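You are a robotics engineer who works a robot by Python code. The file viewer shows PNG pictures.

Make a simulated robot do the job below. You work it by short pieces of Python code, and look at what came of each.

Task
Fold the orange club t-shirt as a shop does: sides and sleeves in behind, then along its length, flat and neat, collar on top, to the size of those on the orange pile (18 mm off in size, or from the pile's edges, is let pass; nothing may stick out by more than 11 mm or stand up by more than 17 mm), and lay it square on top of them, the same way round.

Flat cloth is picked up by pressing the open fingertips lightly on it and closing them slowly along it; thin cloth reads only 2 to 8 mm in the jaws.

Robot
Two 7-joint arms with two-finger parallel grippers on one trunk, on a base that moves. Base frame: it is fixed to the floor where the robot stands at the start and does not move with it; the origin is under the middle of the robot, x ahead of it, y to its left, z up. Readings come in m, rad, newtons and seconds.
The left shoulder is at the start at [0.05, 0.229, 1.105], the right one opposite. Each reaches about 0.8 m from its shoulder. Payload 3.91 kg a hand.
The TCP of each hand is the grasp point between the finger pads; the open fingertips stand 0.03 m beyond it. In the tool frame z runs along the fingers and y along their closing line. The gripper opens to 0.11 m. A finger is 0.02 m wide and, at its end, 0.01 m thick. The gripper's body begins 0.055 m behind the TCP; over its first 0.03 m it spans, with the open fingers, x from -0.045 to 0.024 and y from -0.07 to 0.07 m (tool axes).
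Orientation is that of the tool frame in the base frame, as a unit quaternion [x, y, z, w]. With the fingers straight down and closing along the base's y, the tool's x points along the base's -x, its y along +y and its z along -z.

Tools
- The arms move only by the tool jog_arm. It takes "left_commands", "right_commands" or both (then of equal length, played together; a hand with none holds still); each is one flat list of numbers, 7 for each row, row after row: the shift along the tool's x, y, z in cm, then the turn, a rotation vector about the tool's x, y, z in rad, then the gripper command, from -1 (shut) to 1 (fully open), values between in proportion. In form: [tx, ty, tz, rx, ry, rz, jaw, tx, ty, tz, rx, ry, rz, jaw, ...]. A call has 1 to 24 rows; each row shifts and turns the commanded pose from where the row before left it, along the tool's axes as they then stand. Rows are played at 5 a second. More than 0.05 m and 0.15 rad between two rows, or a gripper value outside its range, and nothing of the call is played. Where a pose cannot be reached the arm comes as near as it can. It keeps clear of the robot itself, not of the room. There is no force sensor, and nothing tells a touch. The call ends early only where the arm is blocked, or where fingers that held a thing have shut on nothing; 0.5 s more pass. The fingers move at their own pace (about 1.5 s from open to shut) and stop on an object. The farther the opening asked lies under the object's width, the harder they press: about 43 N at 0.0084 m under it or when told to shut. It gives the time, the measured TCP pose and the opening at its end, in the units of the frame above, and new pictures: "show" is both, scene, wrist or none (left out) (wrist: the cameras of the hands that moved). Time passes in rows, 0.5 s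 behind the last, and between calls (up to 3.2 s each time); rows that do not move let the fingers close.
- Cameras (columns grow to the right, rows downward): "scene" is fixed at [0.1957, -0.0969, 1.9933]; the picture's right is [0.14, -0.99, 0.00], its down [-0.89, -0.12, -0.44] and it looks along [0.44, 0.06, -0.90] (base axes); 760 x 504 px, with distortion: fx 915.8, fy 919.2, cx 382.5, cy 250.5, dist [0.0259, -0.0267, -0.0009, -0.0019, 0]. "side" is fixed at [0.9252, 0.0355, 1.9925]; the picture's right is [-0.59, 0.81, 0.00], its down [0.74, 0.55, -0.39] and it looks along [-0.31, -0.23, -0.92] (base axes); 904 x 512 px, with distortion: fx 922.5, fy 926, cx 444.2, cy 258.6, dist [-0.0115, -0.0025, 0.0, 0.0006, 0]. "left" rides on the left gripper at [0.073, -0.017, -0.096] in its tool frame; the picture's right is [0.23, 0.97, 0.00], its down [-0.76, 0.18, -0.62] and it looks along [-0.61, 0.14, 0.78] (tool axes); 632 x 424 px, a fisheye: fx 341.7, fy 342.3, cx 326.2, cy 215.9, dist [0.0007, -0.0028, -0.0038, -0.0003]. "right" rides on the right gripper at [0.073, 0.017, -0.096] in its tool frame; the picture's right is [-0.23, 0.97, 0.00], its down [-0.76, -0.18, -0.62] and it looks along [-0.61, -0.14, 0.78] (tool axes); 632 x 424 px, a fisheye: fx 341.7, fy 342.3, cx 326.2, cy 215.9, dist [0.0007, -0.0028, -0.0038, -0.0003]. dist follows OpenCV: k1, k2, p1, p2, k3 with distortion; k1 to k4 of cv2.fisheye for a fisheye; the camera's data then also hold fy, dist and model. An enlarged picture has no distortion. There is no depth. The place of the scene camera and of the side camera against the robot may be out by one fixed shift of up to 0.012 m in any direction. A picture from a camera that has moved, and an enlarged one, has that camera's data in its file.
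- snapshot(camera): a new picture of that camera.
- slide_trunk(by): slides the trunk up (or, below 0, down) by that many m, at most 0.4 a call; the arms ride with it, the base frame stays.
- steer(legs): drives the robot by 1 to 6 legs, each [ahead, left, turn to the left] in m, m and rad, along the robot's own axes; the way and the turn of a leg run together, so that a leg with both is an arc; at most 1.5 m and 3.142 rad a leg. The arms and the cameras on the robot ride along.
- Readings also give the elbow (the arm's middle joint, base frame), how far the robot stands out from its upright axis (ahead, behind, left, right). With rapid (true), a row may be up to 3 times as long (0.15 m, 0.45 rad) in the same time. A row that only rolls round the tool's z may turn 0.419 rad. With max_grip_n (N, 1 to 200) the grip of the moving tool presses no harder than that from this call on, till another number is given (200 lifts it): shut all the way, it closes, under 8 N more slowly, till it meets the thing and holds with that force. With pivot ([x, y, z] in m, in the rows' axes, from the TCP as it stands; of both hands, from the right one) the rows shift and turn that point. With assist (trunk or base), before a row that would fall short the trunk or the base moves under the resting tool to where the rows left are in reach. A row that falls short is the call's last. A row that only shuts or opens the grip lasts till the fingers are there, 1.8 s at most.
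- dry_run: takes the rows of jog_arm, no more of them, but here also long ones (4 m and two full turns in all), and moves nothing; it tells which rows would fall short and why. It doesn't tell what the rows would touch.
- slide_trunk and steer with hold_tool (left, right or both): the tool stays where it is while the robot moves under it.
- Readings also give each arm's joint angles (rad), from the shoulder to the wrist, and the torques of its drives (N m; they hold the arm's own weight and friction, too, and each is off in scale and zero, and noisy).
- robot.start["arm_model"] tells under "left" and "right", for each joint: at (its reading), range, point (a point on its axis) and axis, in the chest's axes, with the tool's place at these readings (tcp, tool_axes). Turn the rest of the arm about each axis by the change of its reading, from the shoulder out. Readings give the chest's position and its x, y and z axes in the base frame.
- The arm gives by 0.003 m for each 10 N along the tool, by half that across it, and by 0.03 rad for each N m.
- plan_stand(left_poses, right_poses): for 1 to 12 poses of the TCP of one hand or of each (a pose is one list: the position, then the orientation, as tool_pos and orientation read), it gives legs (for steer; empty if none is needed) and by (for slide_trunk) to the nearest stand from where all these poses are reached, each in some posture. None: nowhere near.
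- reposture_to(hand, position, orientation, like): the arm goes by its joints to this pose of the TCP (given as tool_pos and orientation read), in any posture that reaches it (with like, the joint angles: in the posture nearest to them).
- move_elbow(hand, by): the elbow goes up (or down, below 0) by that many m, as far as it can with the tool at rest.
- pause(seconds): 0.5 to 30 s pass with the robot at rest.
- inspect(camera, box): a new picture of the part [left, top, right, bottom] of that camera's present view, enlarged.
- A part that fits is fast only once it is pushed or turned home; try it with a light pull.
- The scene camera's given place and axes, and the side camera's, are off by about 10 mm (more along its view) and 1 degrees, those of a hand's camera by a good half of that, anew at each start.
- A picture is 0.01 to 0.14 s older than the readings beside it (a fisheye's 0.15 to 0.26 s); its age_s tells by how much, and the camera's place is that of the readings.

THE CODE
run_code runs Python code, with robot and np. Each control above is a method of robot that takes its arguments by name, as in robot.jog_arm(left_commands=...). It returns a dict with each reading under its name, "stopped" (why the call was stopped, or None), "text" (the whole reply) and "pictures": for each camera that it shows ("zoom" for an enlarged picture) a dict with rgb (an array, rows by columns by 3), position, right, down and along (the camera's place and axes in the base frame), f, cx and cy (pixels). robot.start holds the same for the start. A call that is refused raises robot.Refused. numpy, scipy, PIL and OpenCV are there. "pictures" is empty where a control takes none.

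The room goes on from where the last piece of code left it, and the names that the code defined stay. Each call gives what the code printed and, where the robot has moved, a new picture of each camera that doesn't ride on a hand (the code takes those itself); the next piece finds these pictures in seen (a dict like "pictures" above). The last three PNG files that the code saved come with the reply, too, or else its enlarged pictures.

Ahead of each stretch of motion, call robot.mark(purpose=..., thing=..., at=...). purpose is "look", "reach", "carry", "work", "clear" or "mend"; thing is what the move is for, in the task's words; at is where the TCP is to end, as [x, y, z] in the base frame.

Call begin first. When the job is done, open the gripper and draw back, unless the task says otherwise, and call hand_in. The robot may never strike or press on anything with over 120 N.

Request:
begin()

```text
The code runs in /workdir/runs/start0.
clock: 0.0
left_tool_pos: [0.5773, 0.0954, 1.1885]
left_orientation: [-0.003, 1.0, -0.002, 0.003]
left_finger_gap: 0.1099
left_joint angles: [2.168, -0.091, -2.29, 0.353, 2.471, -1.892, 0.377]
left_joint torques: [16.35, -0.37, 0.22, -5.09, 0.0, -0.43, -0.37]
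left_elbow: [0.3121, 0.1859, 1.2661]
right_tool_pos: [0.3196, -0.2644, 1.0243]
right_orientation: [-0.002, 1.0, 0.0, -0.004]
right_finger_gap: 0.1099
right_joint angles: [-0.284, 2.18, 0.511, 2.269, -1.011, 1.328, -2.276]
right_joint torques: [6.66, 5.15, 4.41, -2.95, 0.06, 0.03, 0.0]
right_elbow: [0.1191, -0.4779, 1.2769]
trunk travel left (down, up): [-0.325, 0.178]
robot x, y, heading: [0.0012, -0.0022, 0.001]
stands out: [0.62, 0.3, 0.3, 0.55]
chest position: [0.0, -0.0002, 1.1047]
chest axes: [[1.0, 0.0, 0.0], [0.0, 1.0, 0.0], [0.0, 0.0, 1.0]]
at 0 s; pictures: scene, side
```

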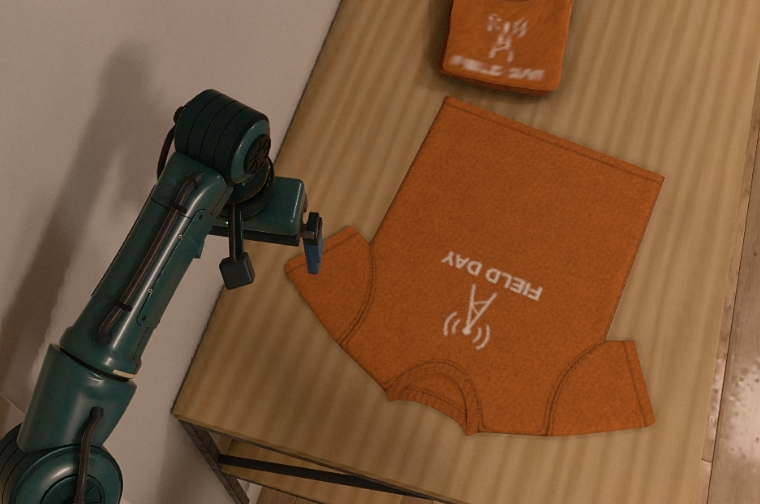

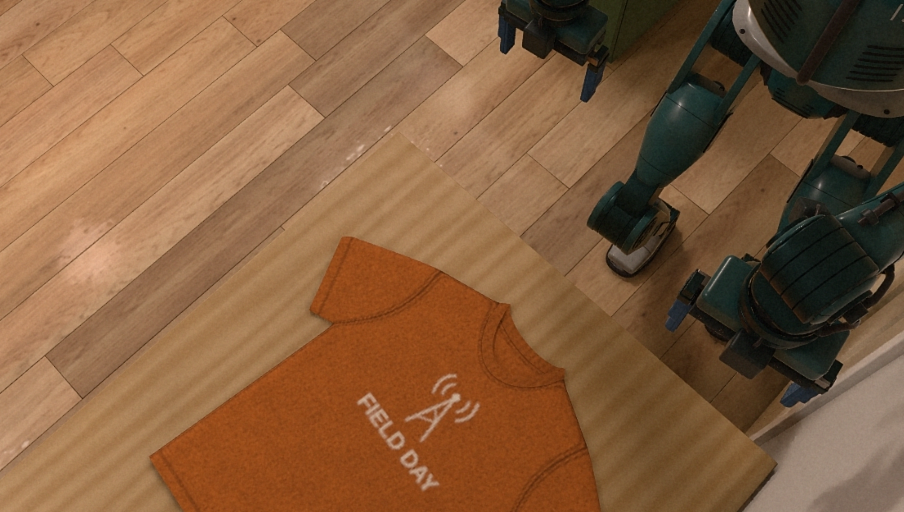

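```python
import json
print(robot.start.keys())
for k,v in robot.start.items():
    if k!='pictures': print(k, v)
for k,v in robot.start['pictures'].items():
    print(k, {a:(b if a!='rgb' else b.shape) for a,b in v.items()})
print([m for m in dir(robot) if not m.startswith('_')])
from PIL import Image
for c in ['left','right']:
    r=robot.snapshot(camera=c)
    p=r['pictures'][c]
    print({a:(b if a!='rgb' else b.shape) for a,b in p.items()})
    Image.fromarray(p['rgb']).save(c+'.png')
```

```text
dict_keys(['stopped', 'text', 'clock', 'left_tool_pos', 'left_orientation', 'left_finger_gap', 'left_joint angles', 'left_joint torques', 'left_elbow', 'right_tool_pos', 'right_orientation', 'right_finger_gap', 'right_joint angles', 'right_joint torques', 'right_elbow', 'trunk travel left (down, up)', 'robot x, y, heading', 'stands out', 'chest position', 'chest axes', 'pictures', 'arm_model'])
stopped None
text clock: 0.0
left_tool_pos: [0.5773, 0.0954, 1.1885]
left_orientation: [-0.003, 1.0, -0.002, 0.003]
left_finger_gap: 0.1099
left_joint angles: [2.168, -0.091, -2.29, 0.353, 2.471, -1.892, 0.377]
left_joint torques: [16.35, -0.37, 0.22, -5.09, 0.0, -0.43, -0.37]
left_elbow: [0.3121, 0.1859, 1.2661]
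right_tool_pos: [0.3196, -0.2644, 1.0243]
right_orientation: [-0.002, 1.0, 0.0, -0.004]
right_finger_gap: 0.1099
right_joint angles: [-0.284, 2.18, 0.511, 2.269, -1.011, 1.328, -2.276]
right_joint torques: [6.66, 5.15, 4.41, -2.95, 0.06, 0.03, 0.0]
right_elbow: [0.1191, -0.4779, 1.2769]
trunk travel left (down, up): [-0.325, 0.178]
robot x, y, heading: [0.0012, -0.0022, 0.001]
stands out: [0.62, 0.3, 0.3, 0.55]
chest position: [0.0, -0.0002, 1.1047]
chest axes: [[1.0, 0.0, 0.0], [0.0, 1.0, 0.0], [0.0, 0.0, 1.0]]
clock 0.0
left_tool_pos [0.5773, 0.0954, 1.1885]
left_orientation [-0.003, 1.0, -0.002, 0.003]
left_finger_gap 0.1099
left_joint angles [2.168, -0.091, -2.29, 0.353, 2.471, -1.892, 0.377]
left_joint torques [16.35, -0.37, 0.22, -5.09, 0.0, -0.43, -0.37]
left_elbow [0.3121, 0.1859, 1.2661]
right_tool_pos [0.3196, -0.2644, 1.0243]
right_orientation [-0.002, 1.0, 0.0, -0.004]
right_finger_gap 0.1099
right_joint angles [-0.284, 2.18, 0.511, 2.269, -1.011, 1.328, -2.276]
right_joint torques [6.66, 5.15, 4.41, -2.95, 0.06, 0.03, 0.0]
right_elbow [0.1191, -0.4779, 1.2769]
trunk travel left (down, up) [-0.325, 0.178]
robot x, y, heading [0.0012, -0.0022, 0.001]
stands out [0.62, 0.3, 0.3, 0.55]
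chest position [0.0, -0.0002, 1.1047]
chest axes [[1.0, 0.0, 0.0], [0.0, 1.0, 0.0], [0.0, 0.0, 1.0]]
arm_model {'left': {'at': [2.1677, -0.09093, -2.29057, 0.35186, 2.47156, -1.89229, 0.37786], 'range': [[-1.15192, 2.96706], [-0.40143, 2.56563], [-2.56563, 2.56563], [0.03491, 2.51327], [-2.86234, 2.86234], [-2.00713, 2.00713], [-3.00197, 3.00197]], 'point': [[0.05, 0.1646, 0.0], [0.05, 0.229, 0.0], [0.1266, 0.2206, 0.0521], [0.3116, 0.1859, 0.1618], [0.396, 0.1663, 0.2078], [0.5758, 0.0963, 0.2739], [0.5763, 0.0961, 0.219]], 'axis': [[0.0, -1.0, 0.0], [-0.5621, 0.0, 0.8271], [-0.8237, 0.0908, -0.5597], [0.4722, 0.6565, -0.5882], [-0.8814, 0.3434, -0.3243], [-0.3633, -0.9317, 0.0011], [-0.0078, 0.0042, 1.0]], 'slides': [False, False, False, False, False, False, False], 'tcp': [0.5773, 0.0955, 0.084], 'tool_axes': [[-1.0, -0.006, -0.0078], [-0.006, 1.0, -0.0042], [0.0078, -0.0042, -1.0]]}, 'right': {'at': [-0.28449, 2.17939, 0.51156, 2.26858, -1.01089, 1.32837, -2.27539], 'range': [[-1.15192, 2.96706], [-0.40143, 2.56563], [-2.56563, 2.56563], [0.03491, 2.51327], [-2.86234, 2.86234], [-2.00713, 2.00713], [-3.00197, 3.00197]], 'point': [[0.05, -0.1646, 0.0], [0.05, -0.229, 0.0], [0.0649, -0.3053, 0.051], [0.1187, -0.4778, 0.1729], [0.1934, -0.4155, 0.1596], [0.3208, -0.2643, 0.1097], [0.3204, -0.2643, 0.0547]], 'axis': [[0.0, -1.0, 0.0], [-0.9598, 0.0, 0.2807], [0.1605, -0.8205, 0.5487], [-0.269, 0.4985, 0.8241], [0.6246, 0.7416, -0.2447], [-0.7641, 0.6451, 0.0049], [-0.0068, -0.0005, -1.0]], 'slides': [False, False, False, False, False, False, False], 'tcp': [0.3195, -0.2644, -0.0803], 'tool_axes': [[-1.0, -0.0034, 0.0068], [-0.0034, 1.0, -0.0005], [-0.0068, -0.0005, -1.0]]}}
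scene {'position': array([ 0.1957, -0.0969,  1.9933]), 'right': array([ 0.1353, -0.9908,  0.    ]), 'down': array([-0.8878, -0.1213, -0.4439]), 'along': array([ 0.4398,  0.0601, -0.8961]), 'f': 915.8, 'cx': 382.5, 'cy': 250.5, 'fy': 919.2, 'dist': array([ 0.0259, -0.0267, -0.0009, -0.0019,  0.    ]), 'model': 'radial', 'age_s': 0.086, 'rgb': (504, 760, 3)}
right {'position': array([ 0.2472, -0.2477,  1.1207]), 'right': array([ 0.2245,  0.9744, -0.0046]), 'down': array([ 0.7661, -0.1737,  0.6188]), 'along': array([ 0.6022, -0.1424, -0.7856]), 'f': 341.7, 'cx': 326.2, 'cy': 215.9, 'fy': 342.3, 'dist': array([ 0.0007, -0.0028, -0.0038, -0.0003]), 'model': 'fisheye', 'age_s': 0.216, 'rgb': (424, 632, 3)}
left {'position': array([0.5047, 0.0788, 1.2832]), 'right': array([-0.2325,  0.9726, -0.0087]), 'down': array([0.7554, 0.1862, 0.6282]), 'along': array([ 0.6126,  0.1395, -0.778 ]), 'f': 341.7, 'cx': 326.2, 'cy': 215.9, 'fy': 342.3, 'dist': array([ 0.0007, -0.0028, -0.0038, -0.0003]), 'model': 'fisheye', 'age_s': 0.224, 'rgb': (424, 632, 3)}
side {'position': array([0.9252, 0.0355, 1.9925]), 'right': array([-0.5911,  0.8066,  0.    ]), 'down': array([ 0.7442,  0.5453, -0.3857]), 'along': array([-0.3111, -0.228 , -0.9226]), 'f': 922.5, 'cx': 444.2, 'cy': 258.6, 'fy': 926.0, 'dist': array([-0.0115, -0.0025,  0.    ,  0.0006,  0.    ]), 'model': 'radial', 'age_s': 0.104, 'rgb': (512, 904, 3)}
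['Refused', 'start']
{'position': array([0.5047, 0.0788, 1.2832]), 'right': array([-0.2325,  0.9726, -0.0087]), 'down': array([0.7554, 0.1862, 0.6282]), 'along': array([ 0.6126,  0.1395, -0.778 ]), 'f': 341.7, 'cx': 326.2, 'cy': 215.9, 'fy': 342.3, 'dist': array([ 0.0007, -0.0028, -0.0038, -0.0003]), 'model': 'fisheye', 'age_s': 0.224, 'rgb': (424, 632, 3)}
{'position': array([ 0.2472, -0.2477,  1.1207]), 'right': array([ 0.2245,  0.9744, -0.0046]), 'down': array([ 0.7661, -0.1737,  0.6188]), 'along': array([ 0.6022, -0.1424, -0.7856]), 'f': 341.7, 'cx': 326.2, 'cy': 215.9, 'fy': 342.3, 'dist': array([ 0.0007, -0.0028, -0.0038, -0.0003]), 'model': 'fisheye', 'age_s': 0.216, 'rgb': (424, 632, 3)}
at 0 s; pictures: left.png, right.png
```

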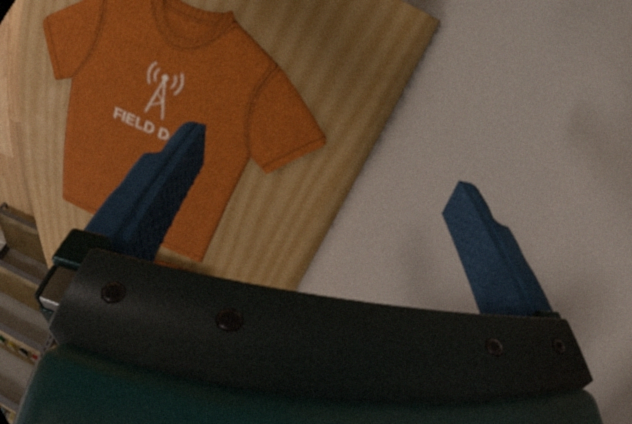

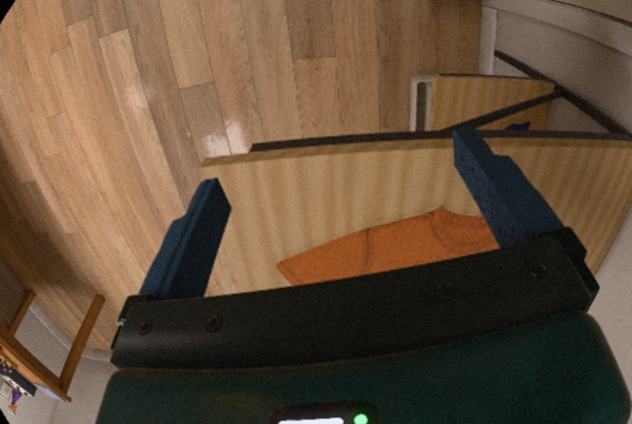

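```python
import cv2
from scipy.spatial.transform import Rotation as R
def cam_R(p): return np.stack([p['right'],p['down'],p['along']],1)
def Kmat(p): return np.array([[p['f'],0,p['cx']],[0,p.get('fy',p['f']),p['cy']],[0,0,1.]])
def rays(p,uv):
    uv=np.asarray(uv,float).reshape(-1,1,2)
    m=p.get('model',None)
    if m=='fisheye': n=cv2.fisheye.undistortPoints(uv,Kmat(p),np.array(p['dist'],float))
    elif m=='radial': n=cv2.undistortPoints(uv,Kmat(p),np.array(p['dist'],float))
    else: n=cv2.undistortPoints(uv,Kmat(p),None)
    n=n.reshape(-1,2); d=np.c_[n,np.ones(len(n))]@cam_R(p).T
    return d/np.linalg.norm(d,axis=1)[:,None]
def onz(p,uv,z):
    d=rays(p,uv); o=np.array(p['position']); t=(z-o[2])/d[:,2]
    return o+d*t[:,None]
def proj(p,X):
    X=np.asarray(X,float).reshape(-1,3); c=(X-p['position'])@cam_R(p)
    m=p.get('model',None)
    if m=='fisheye':
        r=np.hypot(c[:,0],c[:,1]); th=np.arctan2(r,c[:,2]); k=p['dist']
        td=th*(1+k[0]*th**2+k[1]*th**4+k[2]*th**6+k[3]*th**8)
        s=td/np.maximum(r,1e-9)
        return np.c_[p['f']*c[:,0]*s+p['cx'],p.get('fy',p['f'])*c[:,1]*s+p['cy']]
    x=c[:,0]/c[:,2]; y=c[:,1]/c[:,2]
    if m=='radial':
        k1,k2,p1,p2,k3=p['dist']; r2=x*x+y*y; g=1+k1*r2+k2*r2**2+k3*r2**3
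        x,y=x*g+2*p1*x*y+p2*(r2+2*x*x), y*g+p1*(r2+2*y*y)+2*p2*x*y
    return np.c_[p['f']*x+p['cx'],p.get('fy',p['f'])*y+p['cy']]
def tri(obs):
    A=np.zeros((3,3)); b=np.zeros(3); L=[]
    for p,uv in obs:
        d=rays(p,uv)[0]; o=np.array(p['position']); M=np.eye(3)-np.outer(d,d); A+=M; b+=M@o; L.append((M,o))
    X=np.linalg.solve(A,b); return X,[float(np.linalg.norm(M@(X-o))) for M,o in L]
S0=robot.start['pictures']
sc,sd,lc,rc=S0['scene'],S0['side'],S0['left'],S0['right']
np.set_printoptions(precision=4,suppress=True,linewidth=160)
pairs={'hemR':((664,178),(150,457)),'slvR_top':((655,423),(343,237)),'slvR_bot':((634,340),(310,311)),'pitR':((607,341),(331,323)),'neckR':((470,435),(509,304)),'neckL':((388,398),(564,369)),'tablecorner':((171,412),(776,464))}
for k,(a,b) in pairs.items(): print(k,tri([(sc,a),(sd,b)]))
z=robot.inspect(camera='scene',box=[400,0,620,146])
p=z['pictures']['zoom']; print({a:(b if a!='rgb' else b.shape) for a,b in p.items()})
Image.fromarray(p['rgb']).save('a.png')
z=robot.inspect(camera='scene',box=[260,70,700,460]); Image.fromarray(z['pictures']['zoom']['rgb']).save('b.png')
```

```text
hemR (array([ 0.9722, -0.42  ,  0.7753]), [0.008620428023705572, 0.008620428023705676])
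slvR_top (array([ 0.5789, -0.4053,  0.7907]), [0.007369566288855254, 0.007369566288855362])
slvR_bot (array([ 0.6932, -0.3742,  0.7907]), [0.009052594196071512, 0.00905259419607157])
pitR (array([ 0.6888, -0.3394,  0.7867]), [0.007476653126763697, 0.007476653126763762])
neckR (array([ 0.5262, -0.158 ,  0.8007]), [0.010416101859677658, 0.010416101859677722])
neckL (array([ 0.5602, -0.0451,  0.806 ]), [0.009394084249743556, 0.009394084249743605])
tablecorner (array([0.5042, 0.2411, 0.8019]), [0.011221337999468993, 0.011221337999468855])
{'position': array([ 0.1957, -0.0969,  1.9933]), 'right': array([ 0.1353, -0.9908,  0.    ]), 'down': array([-0.8878, -0.1213, -0.4439]), 'along': array([ 0.4398,  0.0601, -0.8961]), 'f': 3166.1, 'cx': -60.7, 'cy': 862.2, 'age_s': 0.086, 'rgb': (505, 760, 3)}
at 0 s; pictures: a.png, b.png
```

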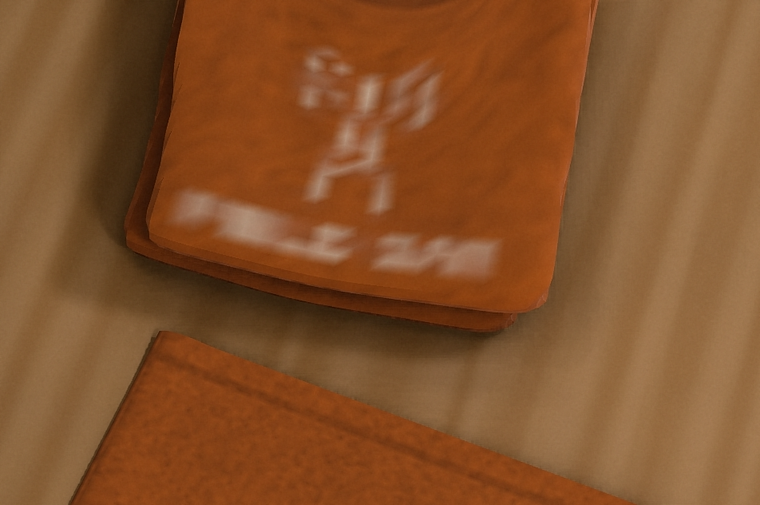

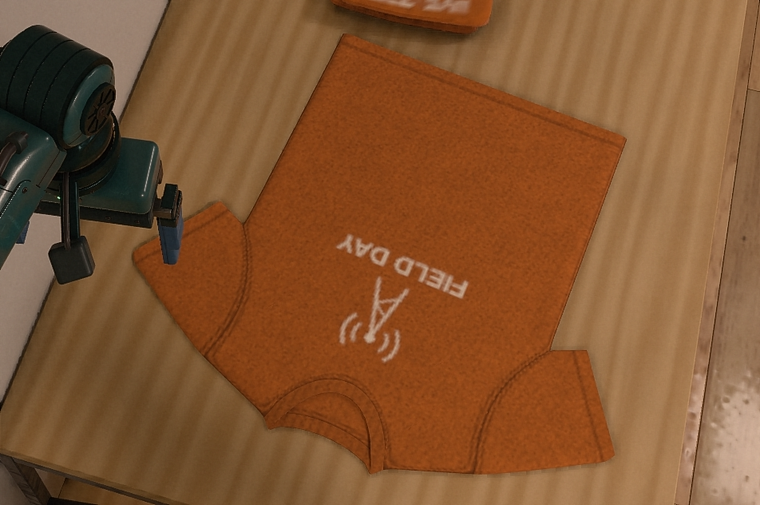

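```python
def ortho(p,z,x0=0.35,x1=1.45,y0=-0.65,y1=0.35,res=0.00125,grid=True,step=0.1):
    xs=np.arange(x1,x0,-res); ys=np.arange(y1,y0,-res)
    X,Y=np.meshgrid(xs,ys,indexing='ij')
    P=np.stack([X,Y,np.full_like(X,z)],-1).reshape(-1,3)
    uv=proj(p,P).reshape(X.shape+(2,)).astype(np.float32)
    im=cv2.remap(p['rgb'],uv[...,0],uv[...,1],cv2.INTER_CUBIC)
    if grid:
        im=im.copy()
        for x in np.arange(np.ceil(x0/step)*step,x1,step):
            r=int(round((x1-x)/res)); ov=im.copy(); cv2.line(ov,(0,r),(im.shape[1],r),(0,255,255),1); im=cv2.addWeighted(ov,0.3,im,0.7,0); cv2.putText(im,'%.2f'%x,(2,r-2),0,0.4,(255,255,255),1)
        for y in np.arange(np.ceil(y0/step)*step,y1,step):
            c=int(round((y1-y)/res)); ov=im.copy(); cv2.line(ov,(c,0),(c,im.shape[0]),(0,255,255),1); im=cv2.addWeighted(ov,0.3,im,0.7,0); cv2.putText(im,'%.2f'%y,(c+2,12),0,0.4,(255,255,255),1)
    return im
def save(im,n): Image.fromarray(im).save(n)
save(ortho(sc,0.79),'a.png'); save(ortho(sd,0.79),'b.png'); save(ortho(lc,0.79),'c.png')
```

```text
at 0 s; pictures: a.png, b.png, c.png
```

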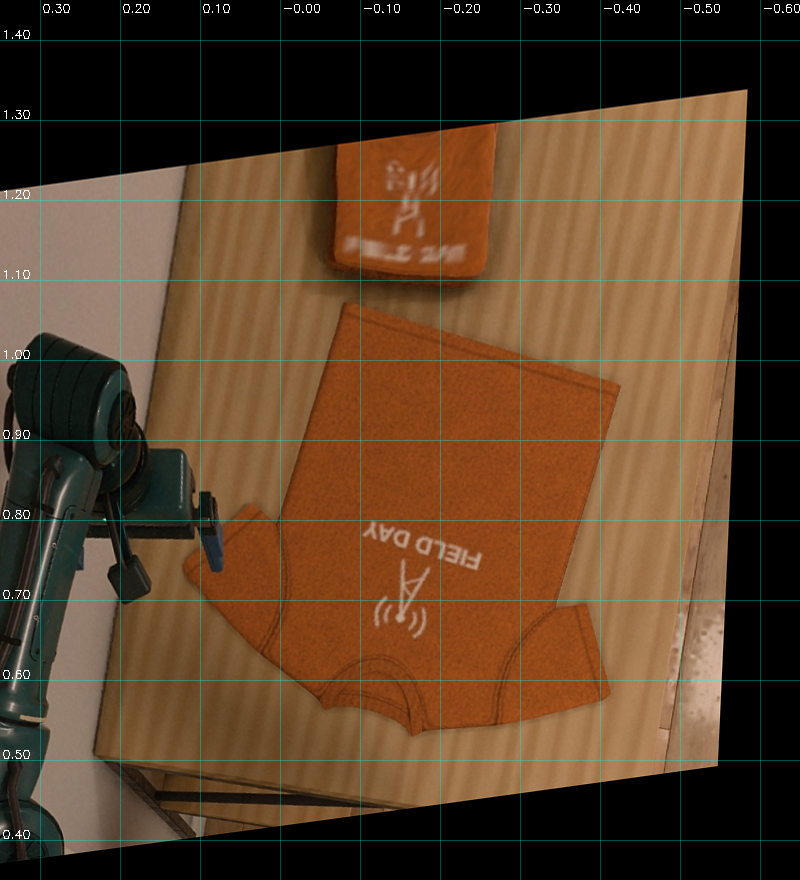

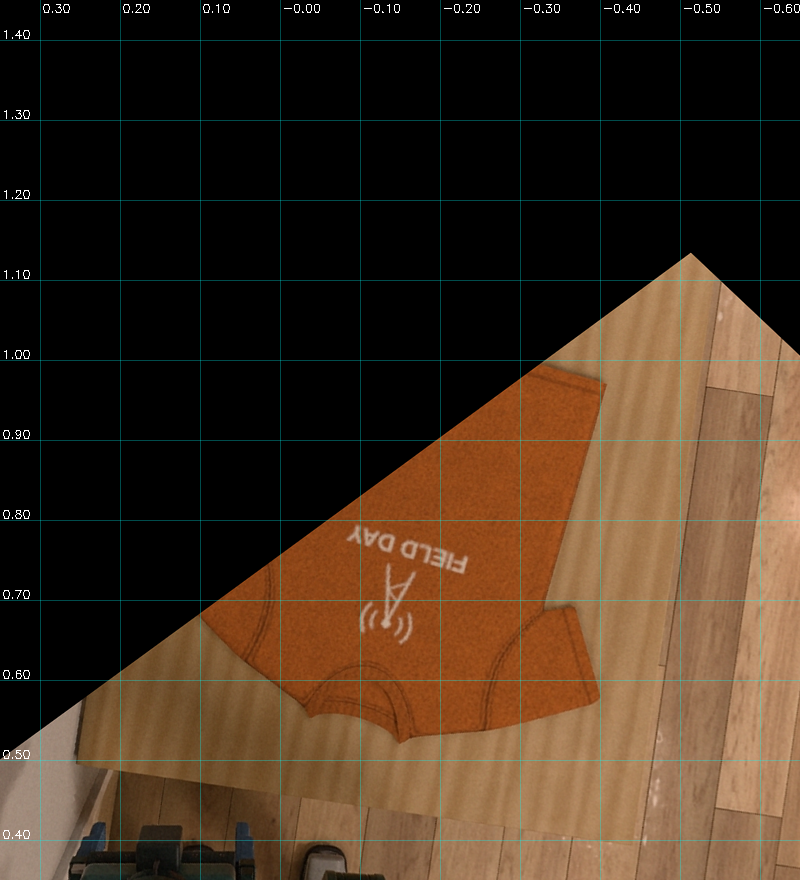

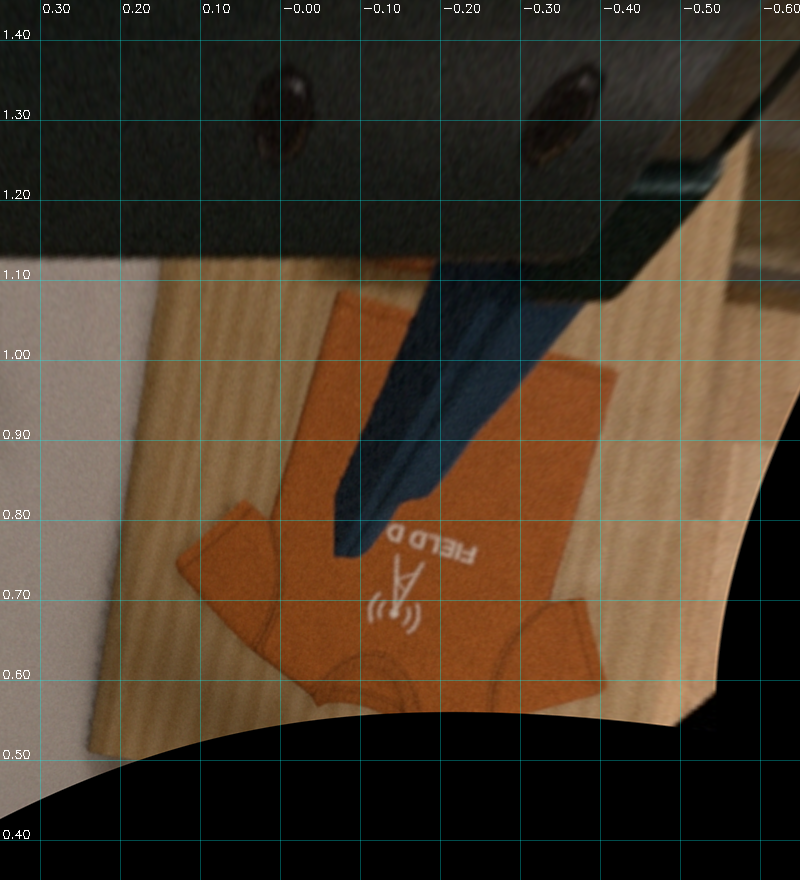

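```python
import os
print(os.cpu_count())
z=robot.inspect(camera='side',box=[450,270,610,410]); save(z['pictures']['zoom']['rgb'],'a.png')
z=robot.inspect(camera='side',box=[480,0,904,300]); save(z['pictures']['zoom']['rgb'],'b.png')
z=robot.inspect(camera='side',box=[290,220,450,340]); save(z['pictures']['zoom']['rgb'],'c.png')
```

```text
2
at 0 s; pictures: a.png, b.png, c.png
```

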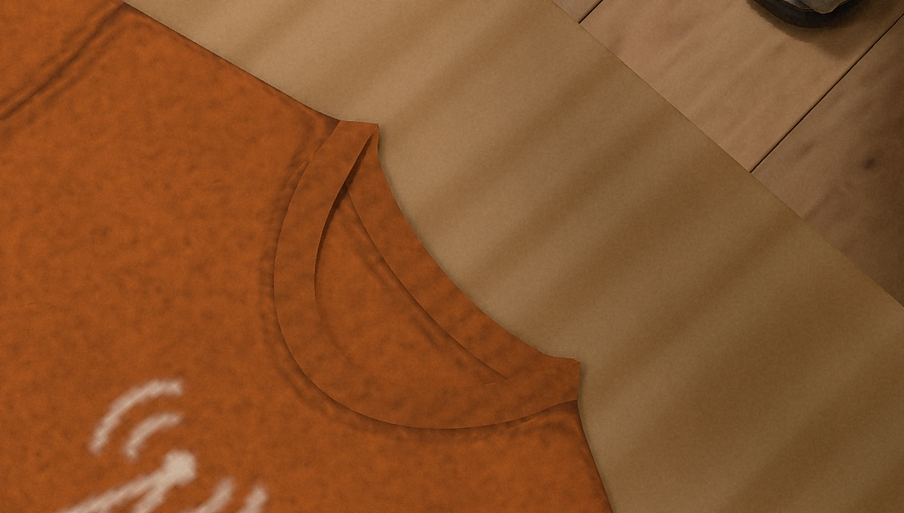

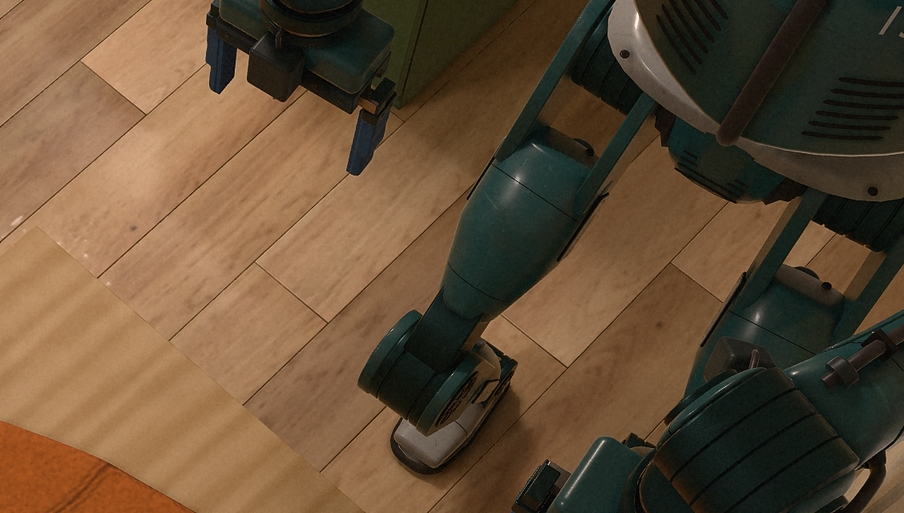

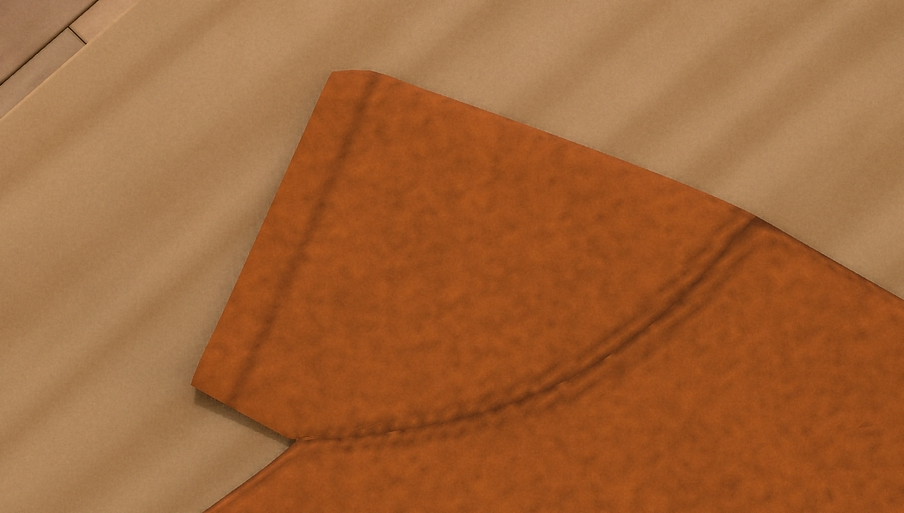

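```python
save(ortho(sd,0.0,x0=-0.6,x1=1.4,y0=-1.6,y1=0.6,res=0.003,step=0.2),'a.png')
save(ortho(rc,0.0,x0=-0.6,x1=2.4,y0=-2.2,y1=0.6,res=0.004,step=0.2),'b.png')
z=robot.inspect(camera='right',box=[380,0,632,170]); save(z['pictures']['zoom']['rgb'],'c.png')
import importlib
for m in ['numba','mujoco','torch','jax','matplotlib','cffi','sklearn']:
    try: importlib.import_module(m); print(m,'ok')
    except Exception as e: print(m,'no')
```

```text
numba no
mujoco ok
torch no
jax no
matplotlib no
cffi no
sklearn no
at 0 s; pictures: a.png, b.png, c.png
```

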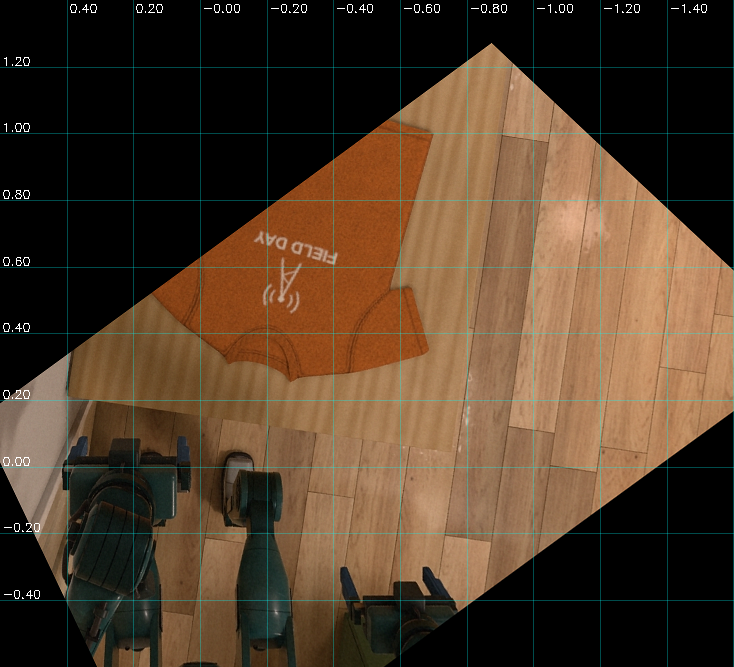

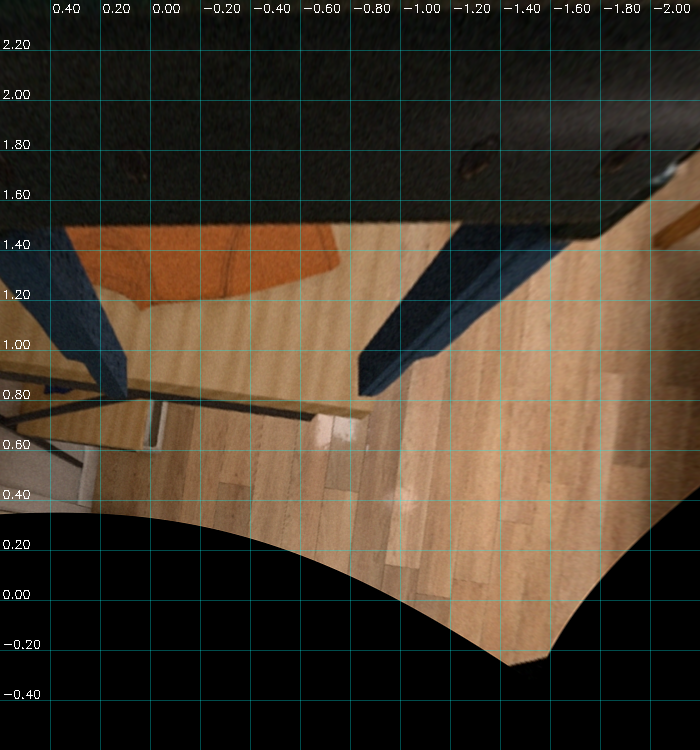

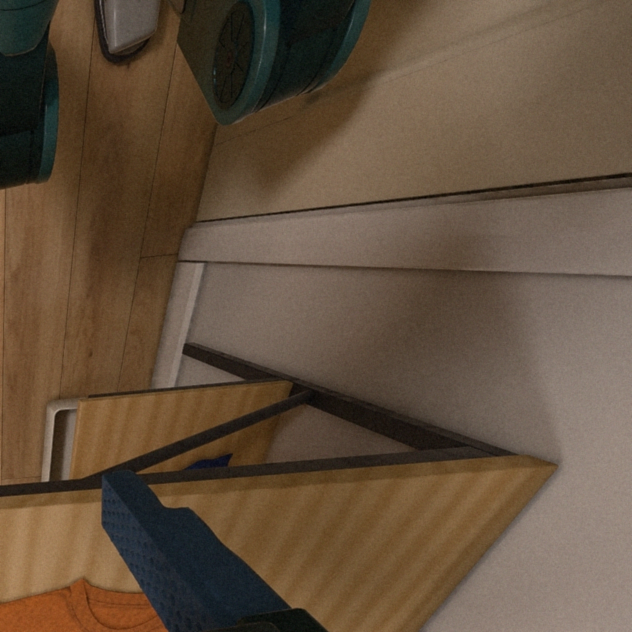

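```python
print('cabinet', onz(sd,[(611,62),(675,3),(590,50)],0))
print('foot', onz(sd,[(622,276),(676,235)],0.02))
for z in (0.3,0.4,0.5): print('knee',z,onz(sd,[(592,228)],z))
for z in (0.8,0.9,1.0,1.1): print('trunk front',z,onz(sd,[(790,92),(830,112),(745,50)],z))
print('table', onz(sd,[(393,130),(0,470),(776,464)],0.79), onz(sc,[(171,412),(341,0),(698,503),(759,67)],0.79))
AM=robot.start['arm_model']
def fk(hand,q,full=False):
    m=AM[hand]; T=np.eye(4); pts=[]; axs=[]
    for i in range(7):
        a=np.array(m['axis'][i]); a=a/np.linalg.norm(a); p=np.array(m['point'][i])
        pts.append(T[:3,:3]@p+T[:3,3]); axs.append(T[:3,:3]@a)
        Rm=R.from_rotvec(a*(q[i]-m['at'][i])).as_matrix(); Ti=np.eye(4); Ti[:3,:3]=Rm; Ti[:3,3]=p-Rm@p; T=T@Ti
    pos=T[:3,:3]@np.array(m['tcp'])+T[:3,3]; Ro=T[:3,:3]@np.array(m['tool_axes']).T
    return (pos,Ro,np.array(pts),np.array(axs)) if full else (pos,Ro)
for h in ('left','right'):
    print(h,fk(h,np.zeros(7),True))
z=robot.inspect(camera='side',box=[565,55,625,110]); save(z['pictures']['zoom']['rgb'],'a.png')
z=robot.inspect(camera='scene',box=[270,200,390,290]); save(z['pictures']['zoom']['rgb'],'b.png')
z=robot.inspect(camera='right',box=[130,160,270,300]); save(z['pictures']['zoom']['rgb'],'c.png')
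```

```text
cabinet [[-0.4403 -0.4337  0.    ]
 [-0.6982 -0.396  -0.    ]
 [-0.4394 -0.4971  0.    ]]
foot [[ 0.0532 -0.0966  0.02  ]
 [-0.1092 -0.0491  0.02  ]]
knee 0.3 [[ 0.1246 -0.1817  0.3   ]]
knee 0.4 [[ 0.1719 -0.1689  0.4   ]]
knee 0.5 [[ 0.2192 -0.1561  0.5   ]]
trunk front 0.8 [[-0.0073  0.0026  0.8   ]
 [-0.0117  0.0679  0.8   ]
 [-0.0338 -0.0897  0.8   ]]
trunk front 0.9 [[ 0.0709  0.0054  0.9   ]
 [ 0.0669  0.0652  0.9   ]
 [ 0.0466 -0.0792  0.9   ]]
trunk front 1.0 [[ 0.1491  0.0082  1.    ]
 [ 0.1455  0.0624  1.    ]
 [ 0.127  -0.0687  1.    ]]
trunk front 1.1 [[ 0.2273  0.0109  1.1   ]
 [ 0.224   0.0597  1.1   ]
 [ 0.2075 -0.0582  1.1   ]]
table [[ 0.3971 -0.4468  0.79  ]
 [ 1.0981 -0.551   0.79  ]
 [ 0.4975  0.2546  0.79  ]] [[ 0.5083  0.2329  0.79  ]
 [ 1.2431  0.1168  0.79  ]
 [ 0.4828 -0.4682  0.79  ]
 [ 1.1964 -0.5769  0.79  ]]
left (array([ 0.05  ,  0.2292, -0.7999]), array([[-1.    ,  0.    , -0.    ],
       [ 0.    ,  1.    ,  0.0002],
       [ 0.    ,  0.0003, -1.    ]]), array([[ 0.05  ,  0.1646,  0.    ],
       [ 0.05  ,  0.229 ,  0.    ],
       [ 0.05  ,  0.229 , -0.093 ],
       [ 0.0701,  0.229 , -0.31  ],
       [ 0.0501,  0.2291, -0.406 ],
       [ 0.05  ,  0.2292, -0.6099],
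       [ 0.0501,  0.2292, -0.6649]]), array([[ 0.    , -1.    ,  0.    ],
       [ 1.    ,  0.    ,  0.    ],
       [ 0.0001, -0.    ,  1.    ],
       [-0.    , -1.    , -0.0001],
       [ 0.    , -0.0001,  1.    ],
       [ 0.    , -1.    , -0.0002],
       [ 0.    , -0.0002,  1.    ]]))
right (array([ 0.0499, -0.229 , -0.8001]), array([[-1.    ,  0.0001, -0.0001],
       [ 0.0001,  1.    , -0.    ],
       [ 0.0001, -0.    , -1.    ]]), array([[ 0.05  , -0.1646,  0.    ],
       [ 0.05  , -0.229 ,  0.    ],
       [ 0.05  , -0.229 , -0.093 ],
       [ 0.0699, -0.229 , -0.31  ],
       [ 0.0499, -0.229 , -0.4061],
       [ 0.0499, -0.2289, -0.6101],
       [ 0.0499, -0.2289, -0.6651]]), array([[ 0.    , -1.    ,  0.    ],
       [-1.    ,  0.    ,  0.    ],
       [-0.    ,  0.    , -1.    ],
       [ 0.    , -1.    , -0.    ],
       [-0.    ,  0.    , -1.    ],
       [-0.    , -1.    ,  0.    ],
       [-0.0001, -0.    , -1.    ]]))
at 0 s; pictures: a.png, b.png, c.png
```

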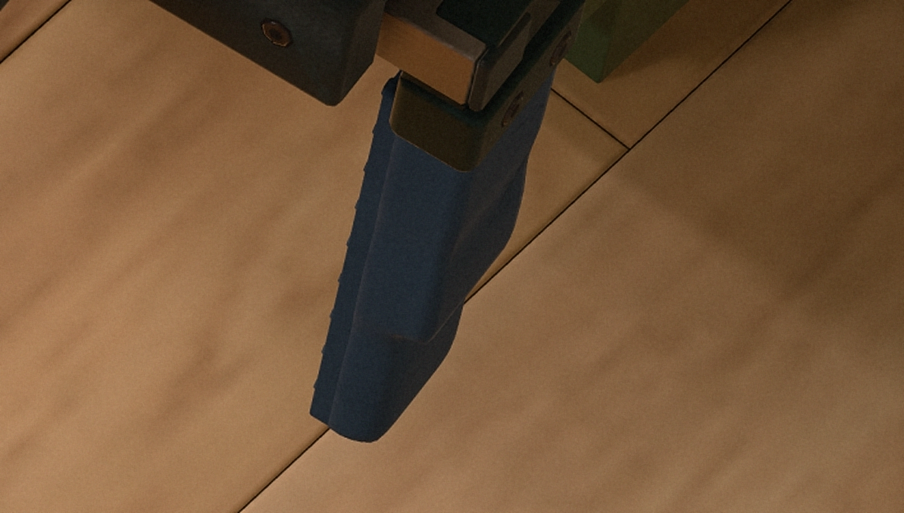

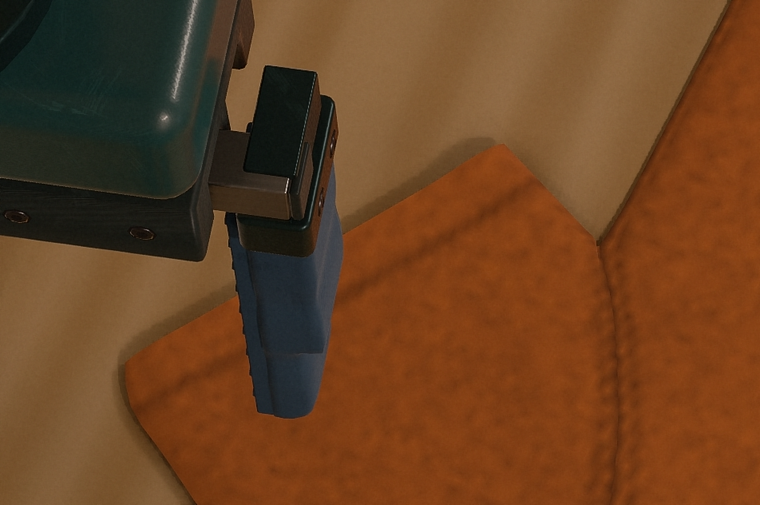

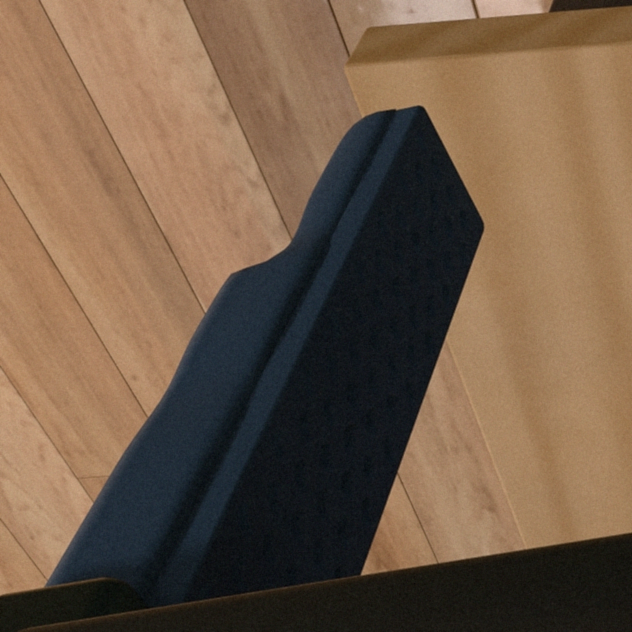

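```python
def zoom(cam,box): return robot.inspect(camera=cam,box=[int(b) for b in box])['pictures']['zoom']
Z0={}
Z0['sc_all']=zoom('scene',[260,70,700,460])
Z0['sc_pile']=zoom('scene',[400,0,620,146])
for i,b in enumerate([[270,200,480,340],[330,310,540,450],[480,310,690,450],[490,110,700,250],[400,60,610,200],[480,210,690,350]]): Z0['sc%d'%i]=zoom('scene',b)
Z0['sd_f1']=zoom('side',[470,10,640,110]); Z0['sd_f2']=zoom('side',[650,290,860,420]); Z0['sc_f']=zoom('scene',[230,200,360,290])
Z0['sd_all']=zoom('side',[130,200,680,512])
Z0['l']=zoom('left',[30,0,340,280]); Z0['r']=zoom('right',[180,100,520,300])
Z0['lf']=zoom('left',[130,60,530,300])
def mosaic(ps,z,**k):
    out=None
    for p in ps:
        im=ortho(p,z,grid=False,**k); q=dict(p); q['rgb']=np.full_like(p['rgb'],255); m=ortho(q,z,grid=False,**k)[...,0]>250
        if out is None: out=im.copy()
        out[m]=im[m]
    return out
kk=dict(x0=0.48,x1=1.32,y0=-0.48,y1=0.18,res=0.0007)
M0=mosaic([sc,Z0['sc_all']]+[Z0['sc%d'%i] for i in range(6)]+[Z0['sc_pile']],0.79,**kk); save(M0,'a.png')
save(Z0['sd_f1']['rgb'],'b.png'); save(Z0['sd_f2']['rgb'],'c.png')
```

```text
at 0 s; pictures: a.png, b.png, c.png
```

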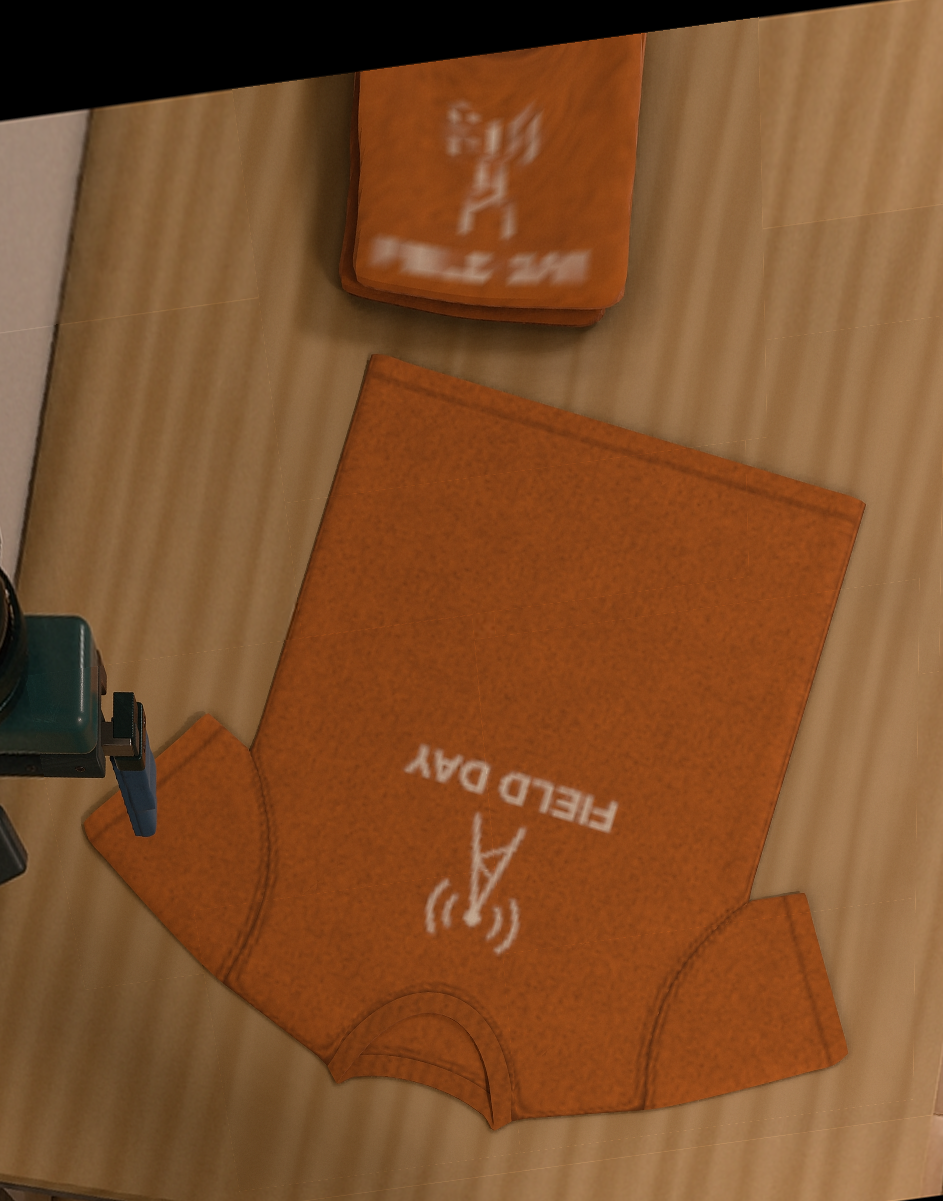

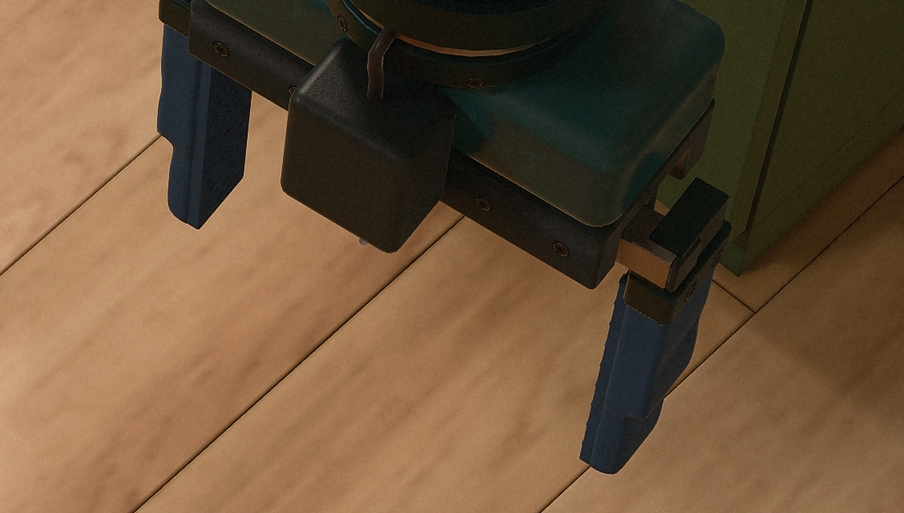

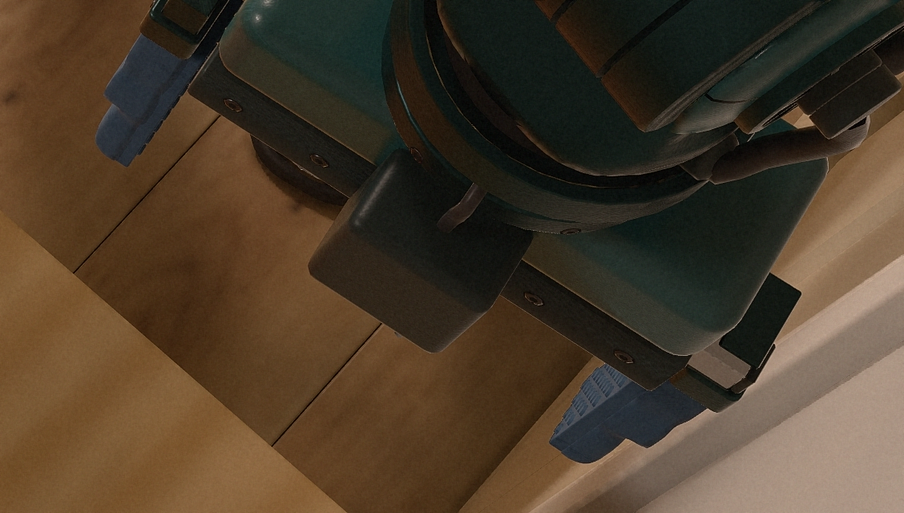

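```python
def se2_leg(p0,p1):
    th=p1[2]-p0[2]; d=np.array(p1[:2])-np.array(p0[:2]); a=p0[2]+th/2
    c,s=np.cos(a),np.sin(a); k=1 if abs(th)<1e-6 else (th/2)/np.sin(th/2)
    return [float(k*(c*d[0]+s*d[1])),float(k*(-s*d[0]+c*d[1])),float(th)]
ST=dict(robot.start)
def upd(r,show=True):
    global ST
    ST={**ST,**{k:v for k,v in r.items() if k!='pictures'}}
    if show: print(r['text'])
    return r
p0=np.array(ST['robot x, y, heading']); w1=np.array([0.0,-0.47,0.0]); w2=np.array([0.605,-0.84,np.radians(74)])
legs=[se2_leg(p0,w1),se2_leg(w1,w2)]; print(legs)
robot.mark(purpose='reach',thing='orange club t-shirt',at=[0.61,-0.01,0.82])
r=upd(robot.steer(legs=legs))
Z1={}
for c in ('left','right'):
    Z1[c]=robot.snapshot(camera=c)['pictures'][c]; save(Z1[c]['rgb'],c+'.png')
```

```text
[[-0.0014338998999999983, -0.467799361016666, -0.001], [0.27953015855759455, -0.7077701700301353, 1.2915436464758039]]
clock: 10.8
left_tool_pos: [0.6711, -0.2605, 1.1881]
left_orientation: [-0.601, 0.799, 0.001, 0.004]
left_finger_gap: 0.1099
left_joint angles: [2.168, -0.091, -2.29, 0.353, 2.471, -1.892, 0.377]
left_joint torques: [16.49, -0.87, 0.12, -5.29, -0.07, -0.39, -0.42]
left_elbow: [0.5091, -0.4901, 1.266]
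right_tool_pos: [0.9431, -0.6095, 1.0239]
right_orientation: [-0.6, 0.8, -0.002, -0.003]
right_finger_gap: 0.1099
right_joint angles: [-0.284, 2.18, 0.511, 2.269, -1.011, 1.328, -2.276]
right_joint torques: [6.67, 4.92, 4.45, -3.08, 0.06, 0.03, 0.03]
right_elbow: [1.091, -0.8631, 1.2771]
trunk travel left (down, up): [-0.325, 0.178]
robot x, y, heading: [0.6009, -0.841, 1.282]
stands out: [0.62, 0.3, 0.3, 0.55]
chest position: [0.5991, -0.8414, 1.1045]
chest axes: [[0.2827, 0.9592, -0.0006], [-0.9592, 0.2827, 0.0002], [0.0004, 0.0005, 1.0]]
cut short: leg 2
at 11 s; pictures: scene, side, left.png, right.png
```

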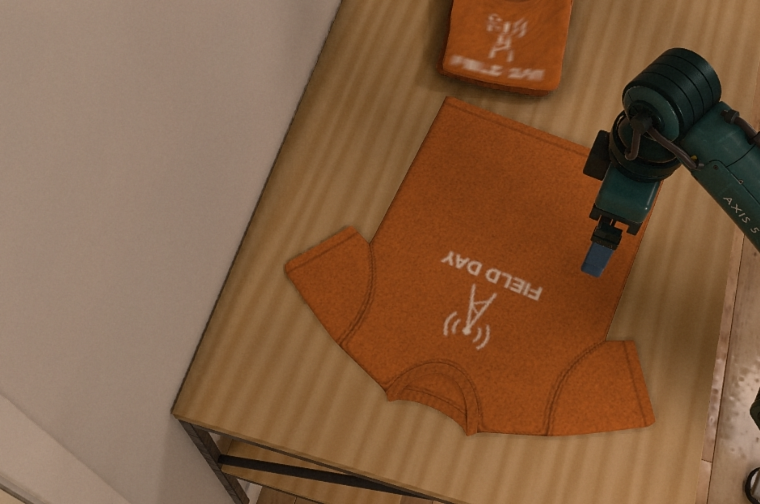

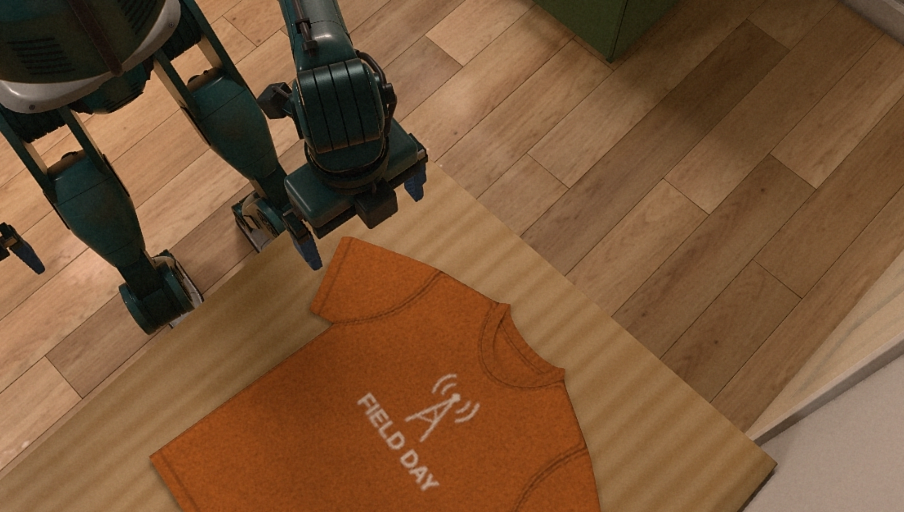

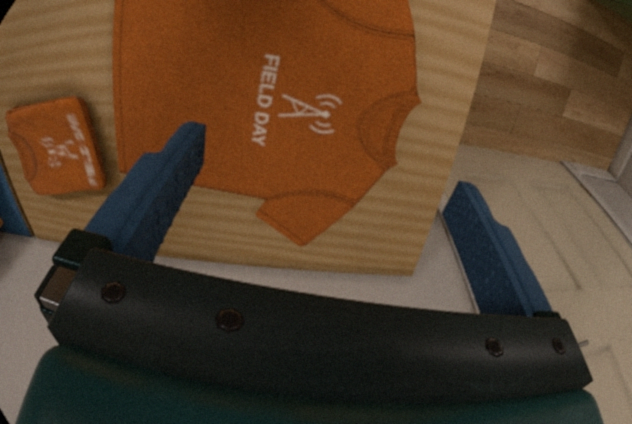

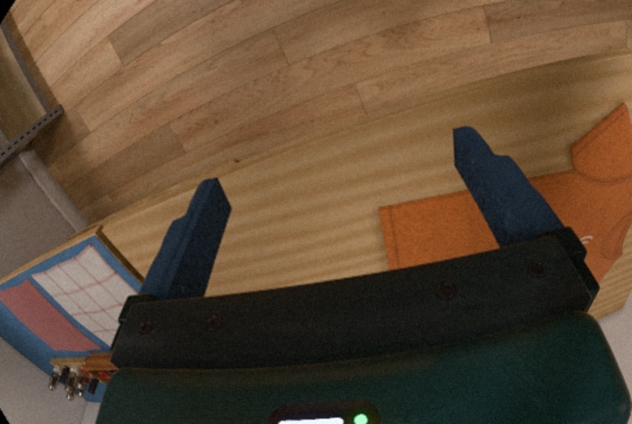

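```python
print(r['stopped'])
Z1['pile']=zoom('left',[0,85,125,210]); save(Z1['pile']['rgb'],'a.png')
Z1['board']=zoom('right',[0,190,200,420]); save(Z1['board']['rgb'],'b.png')
Z1['wide']=zoom('left',[0,40,220,260]); save(Z1['wide']['rgb'],'c.png')
Z1['sc']=seen['scene']; Z1['sd']=seen['side']; ST1=dict(ST)
Z1['sc_f']=zoom('scene',[540,200,670,290]); Z1['sd_f']=zoom('side',[260,150,450,280]); Z1['sd_f2']=zoom('side',[0,200,150,290]); Z1['sd_body']=zoom('side',[0,0,400,340])
Z1['l']=zoom('left',[200,0,480,280]); Z1['r']=zoom('right',[360,60,632,300])
```

```text
None
at 11 s; pictures: a.png, b.png, c.png
```

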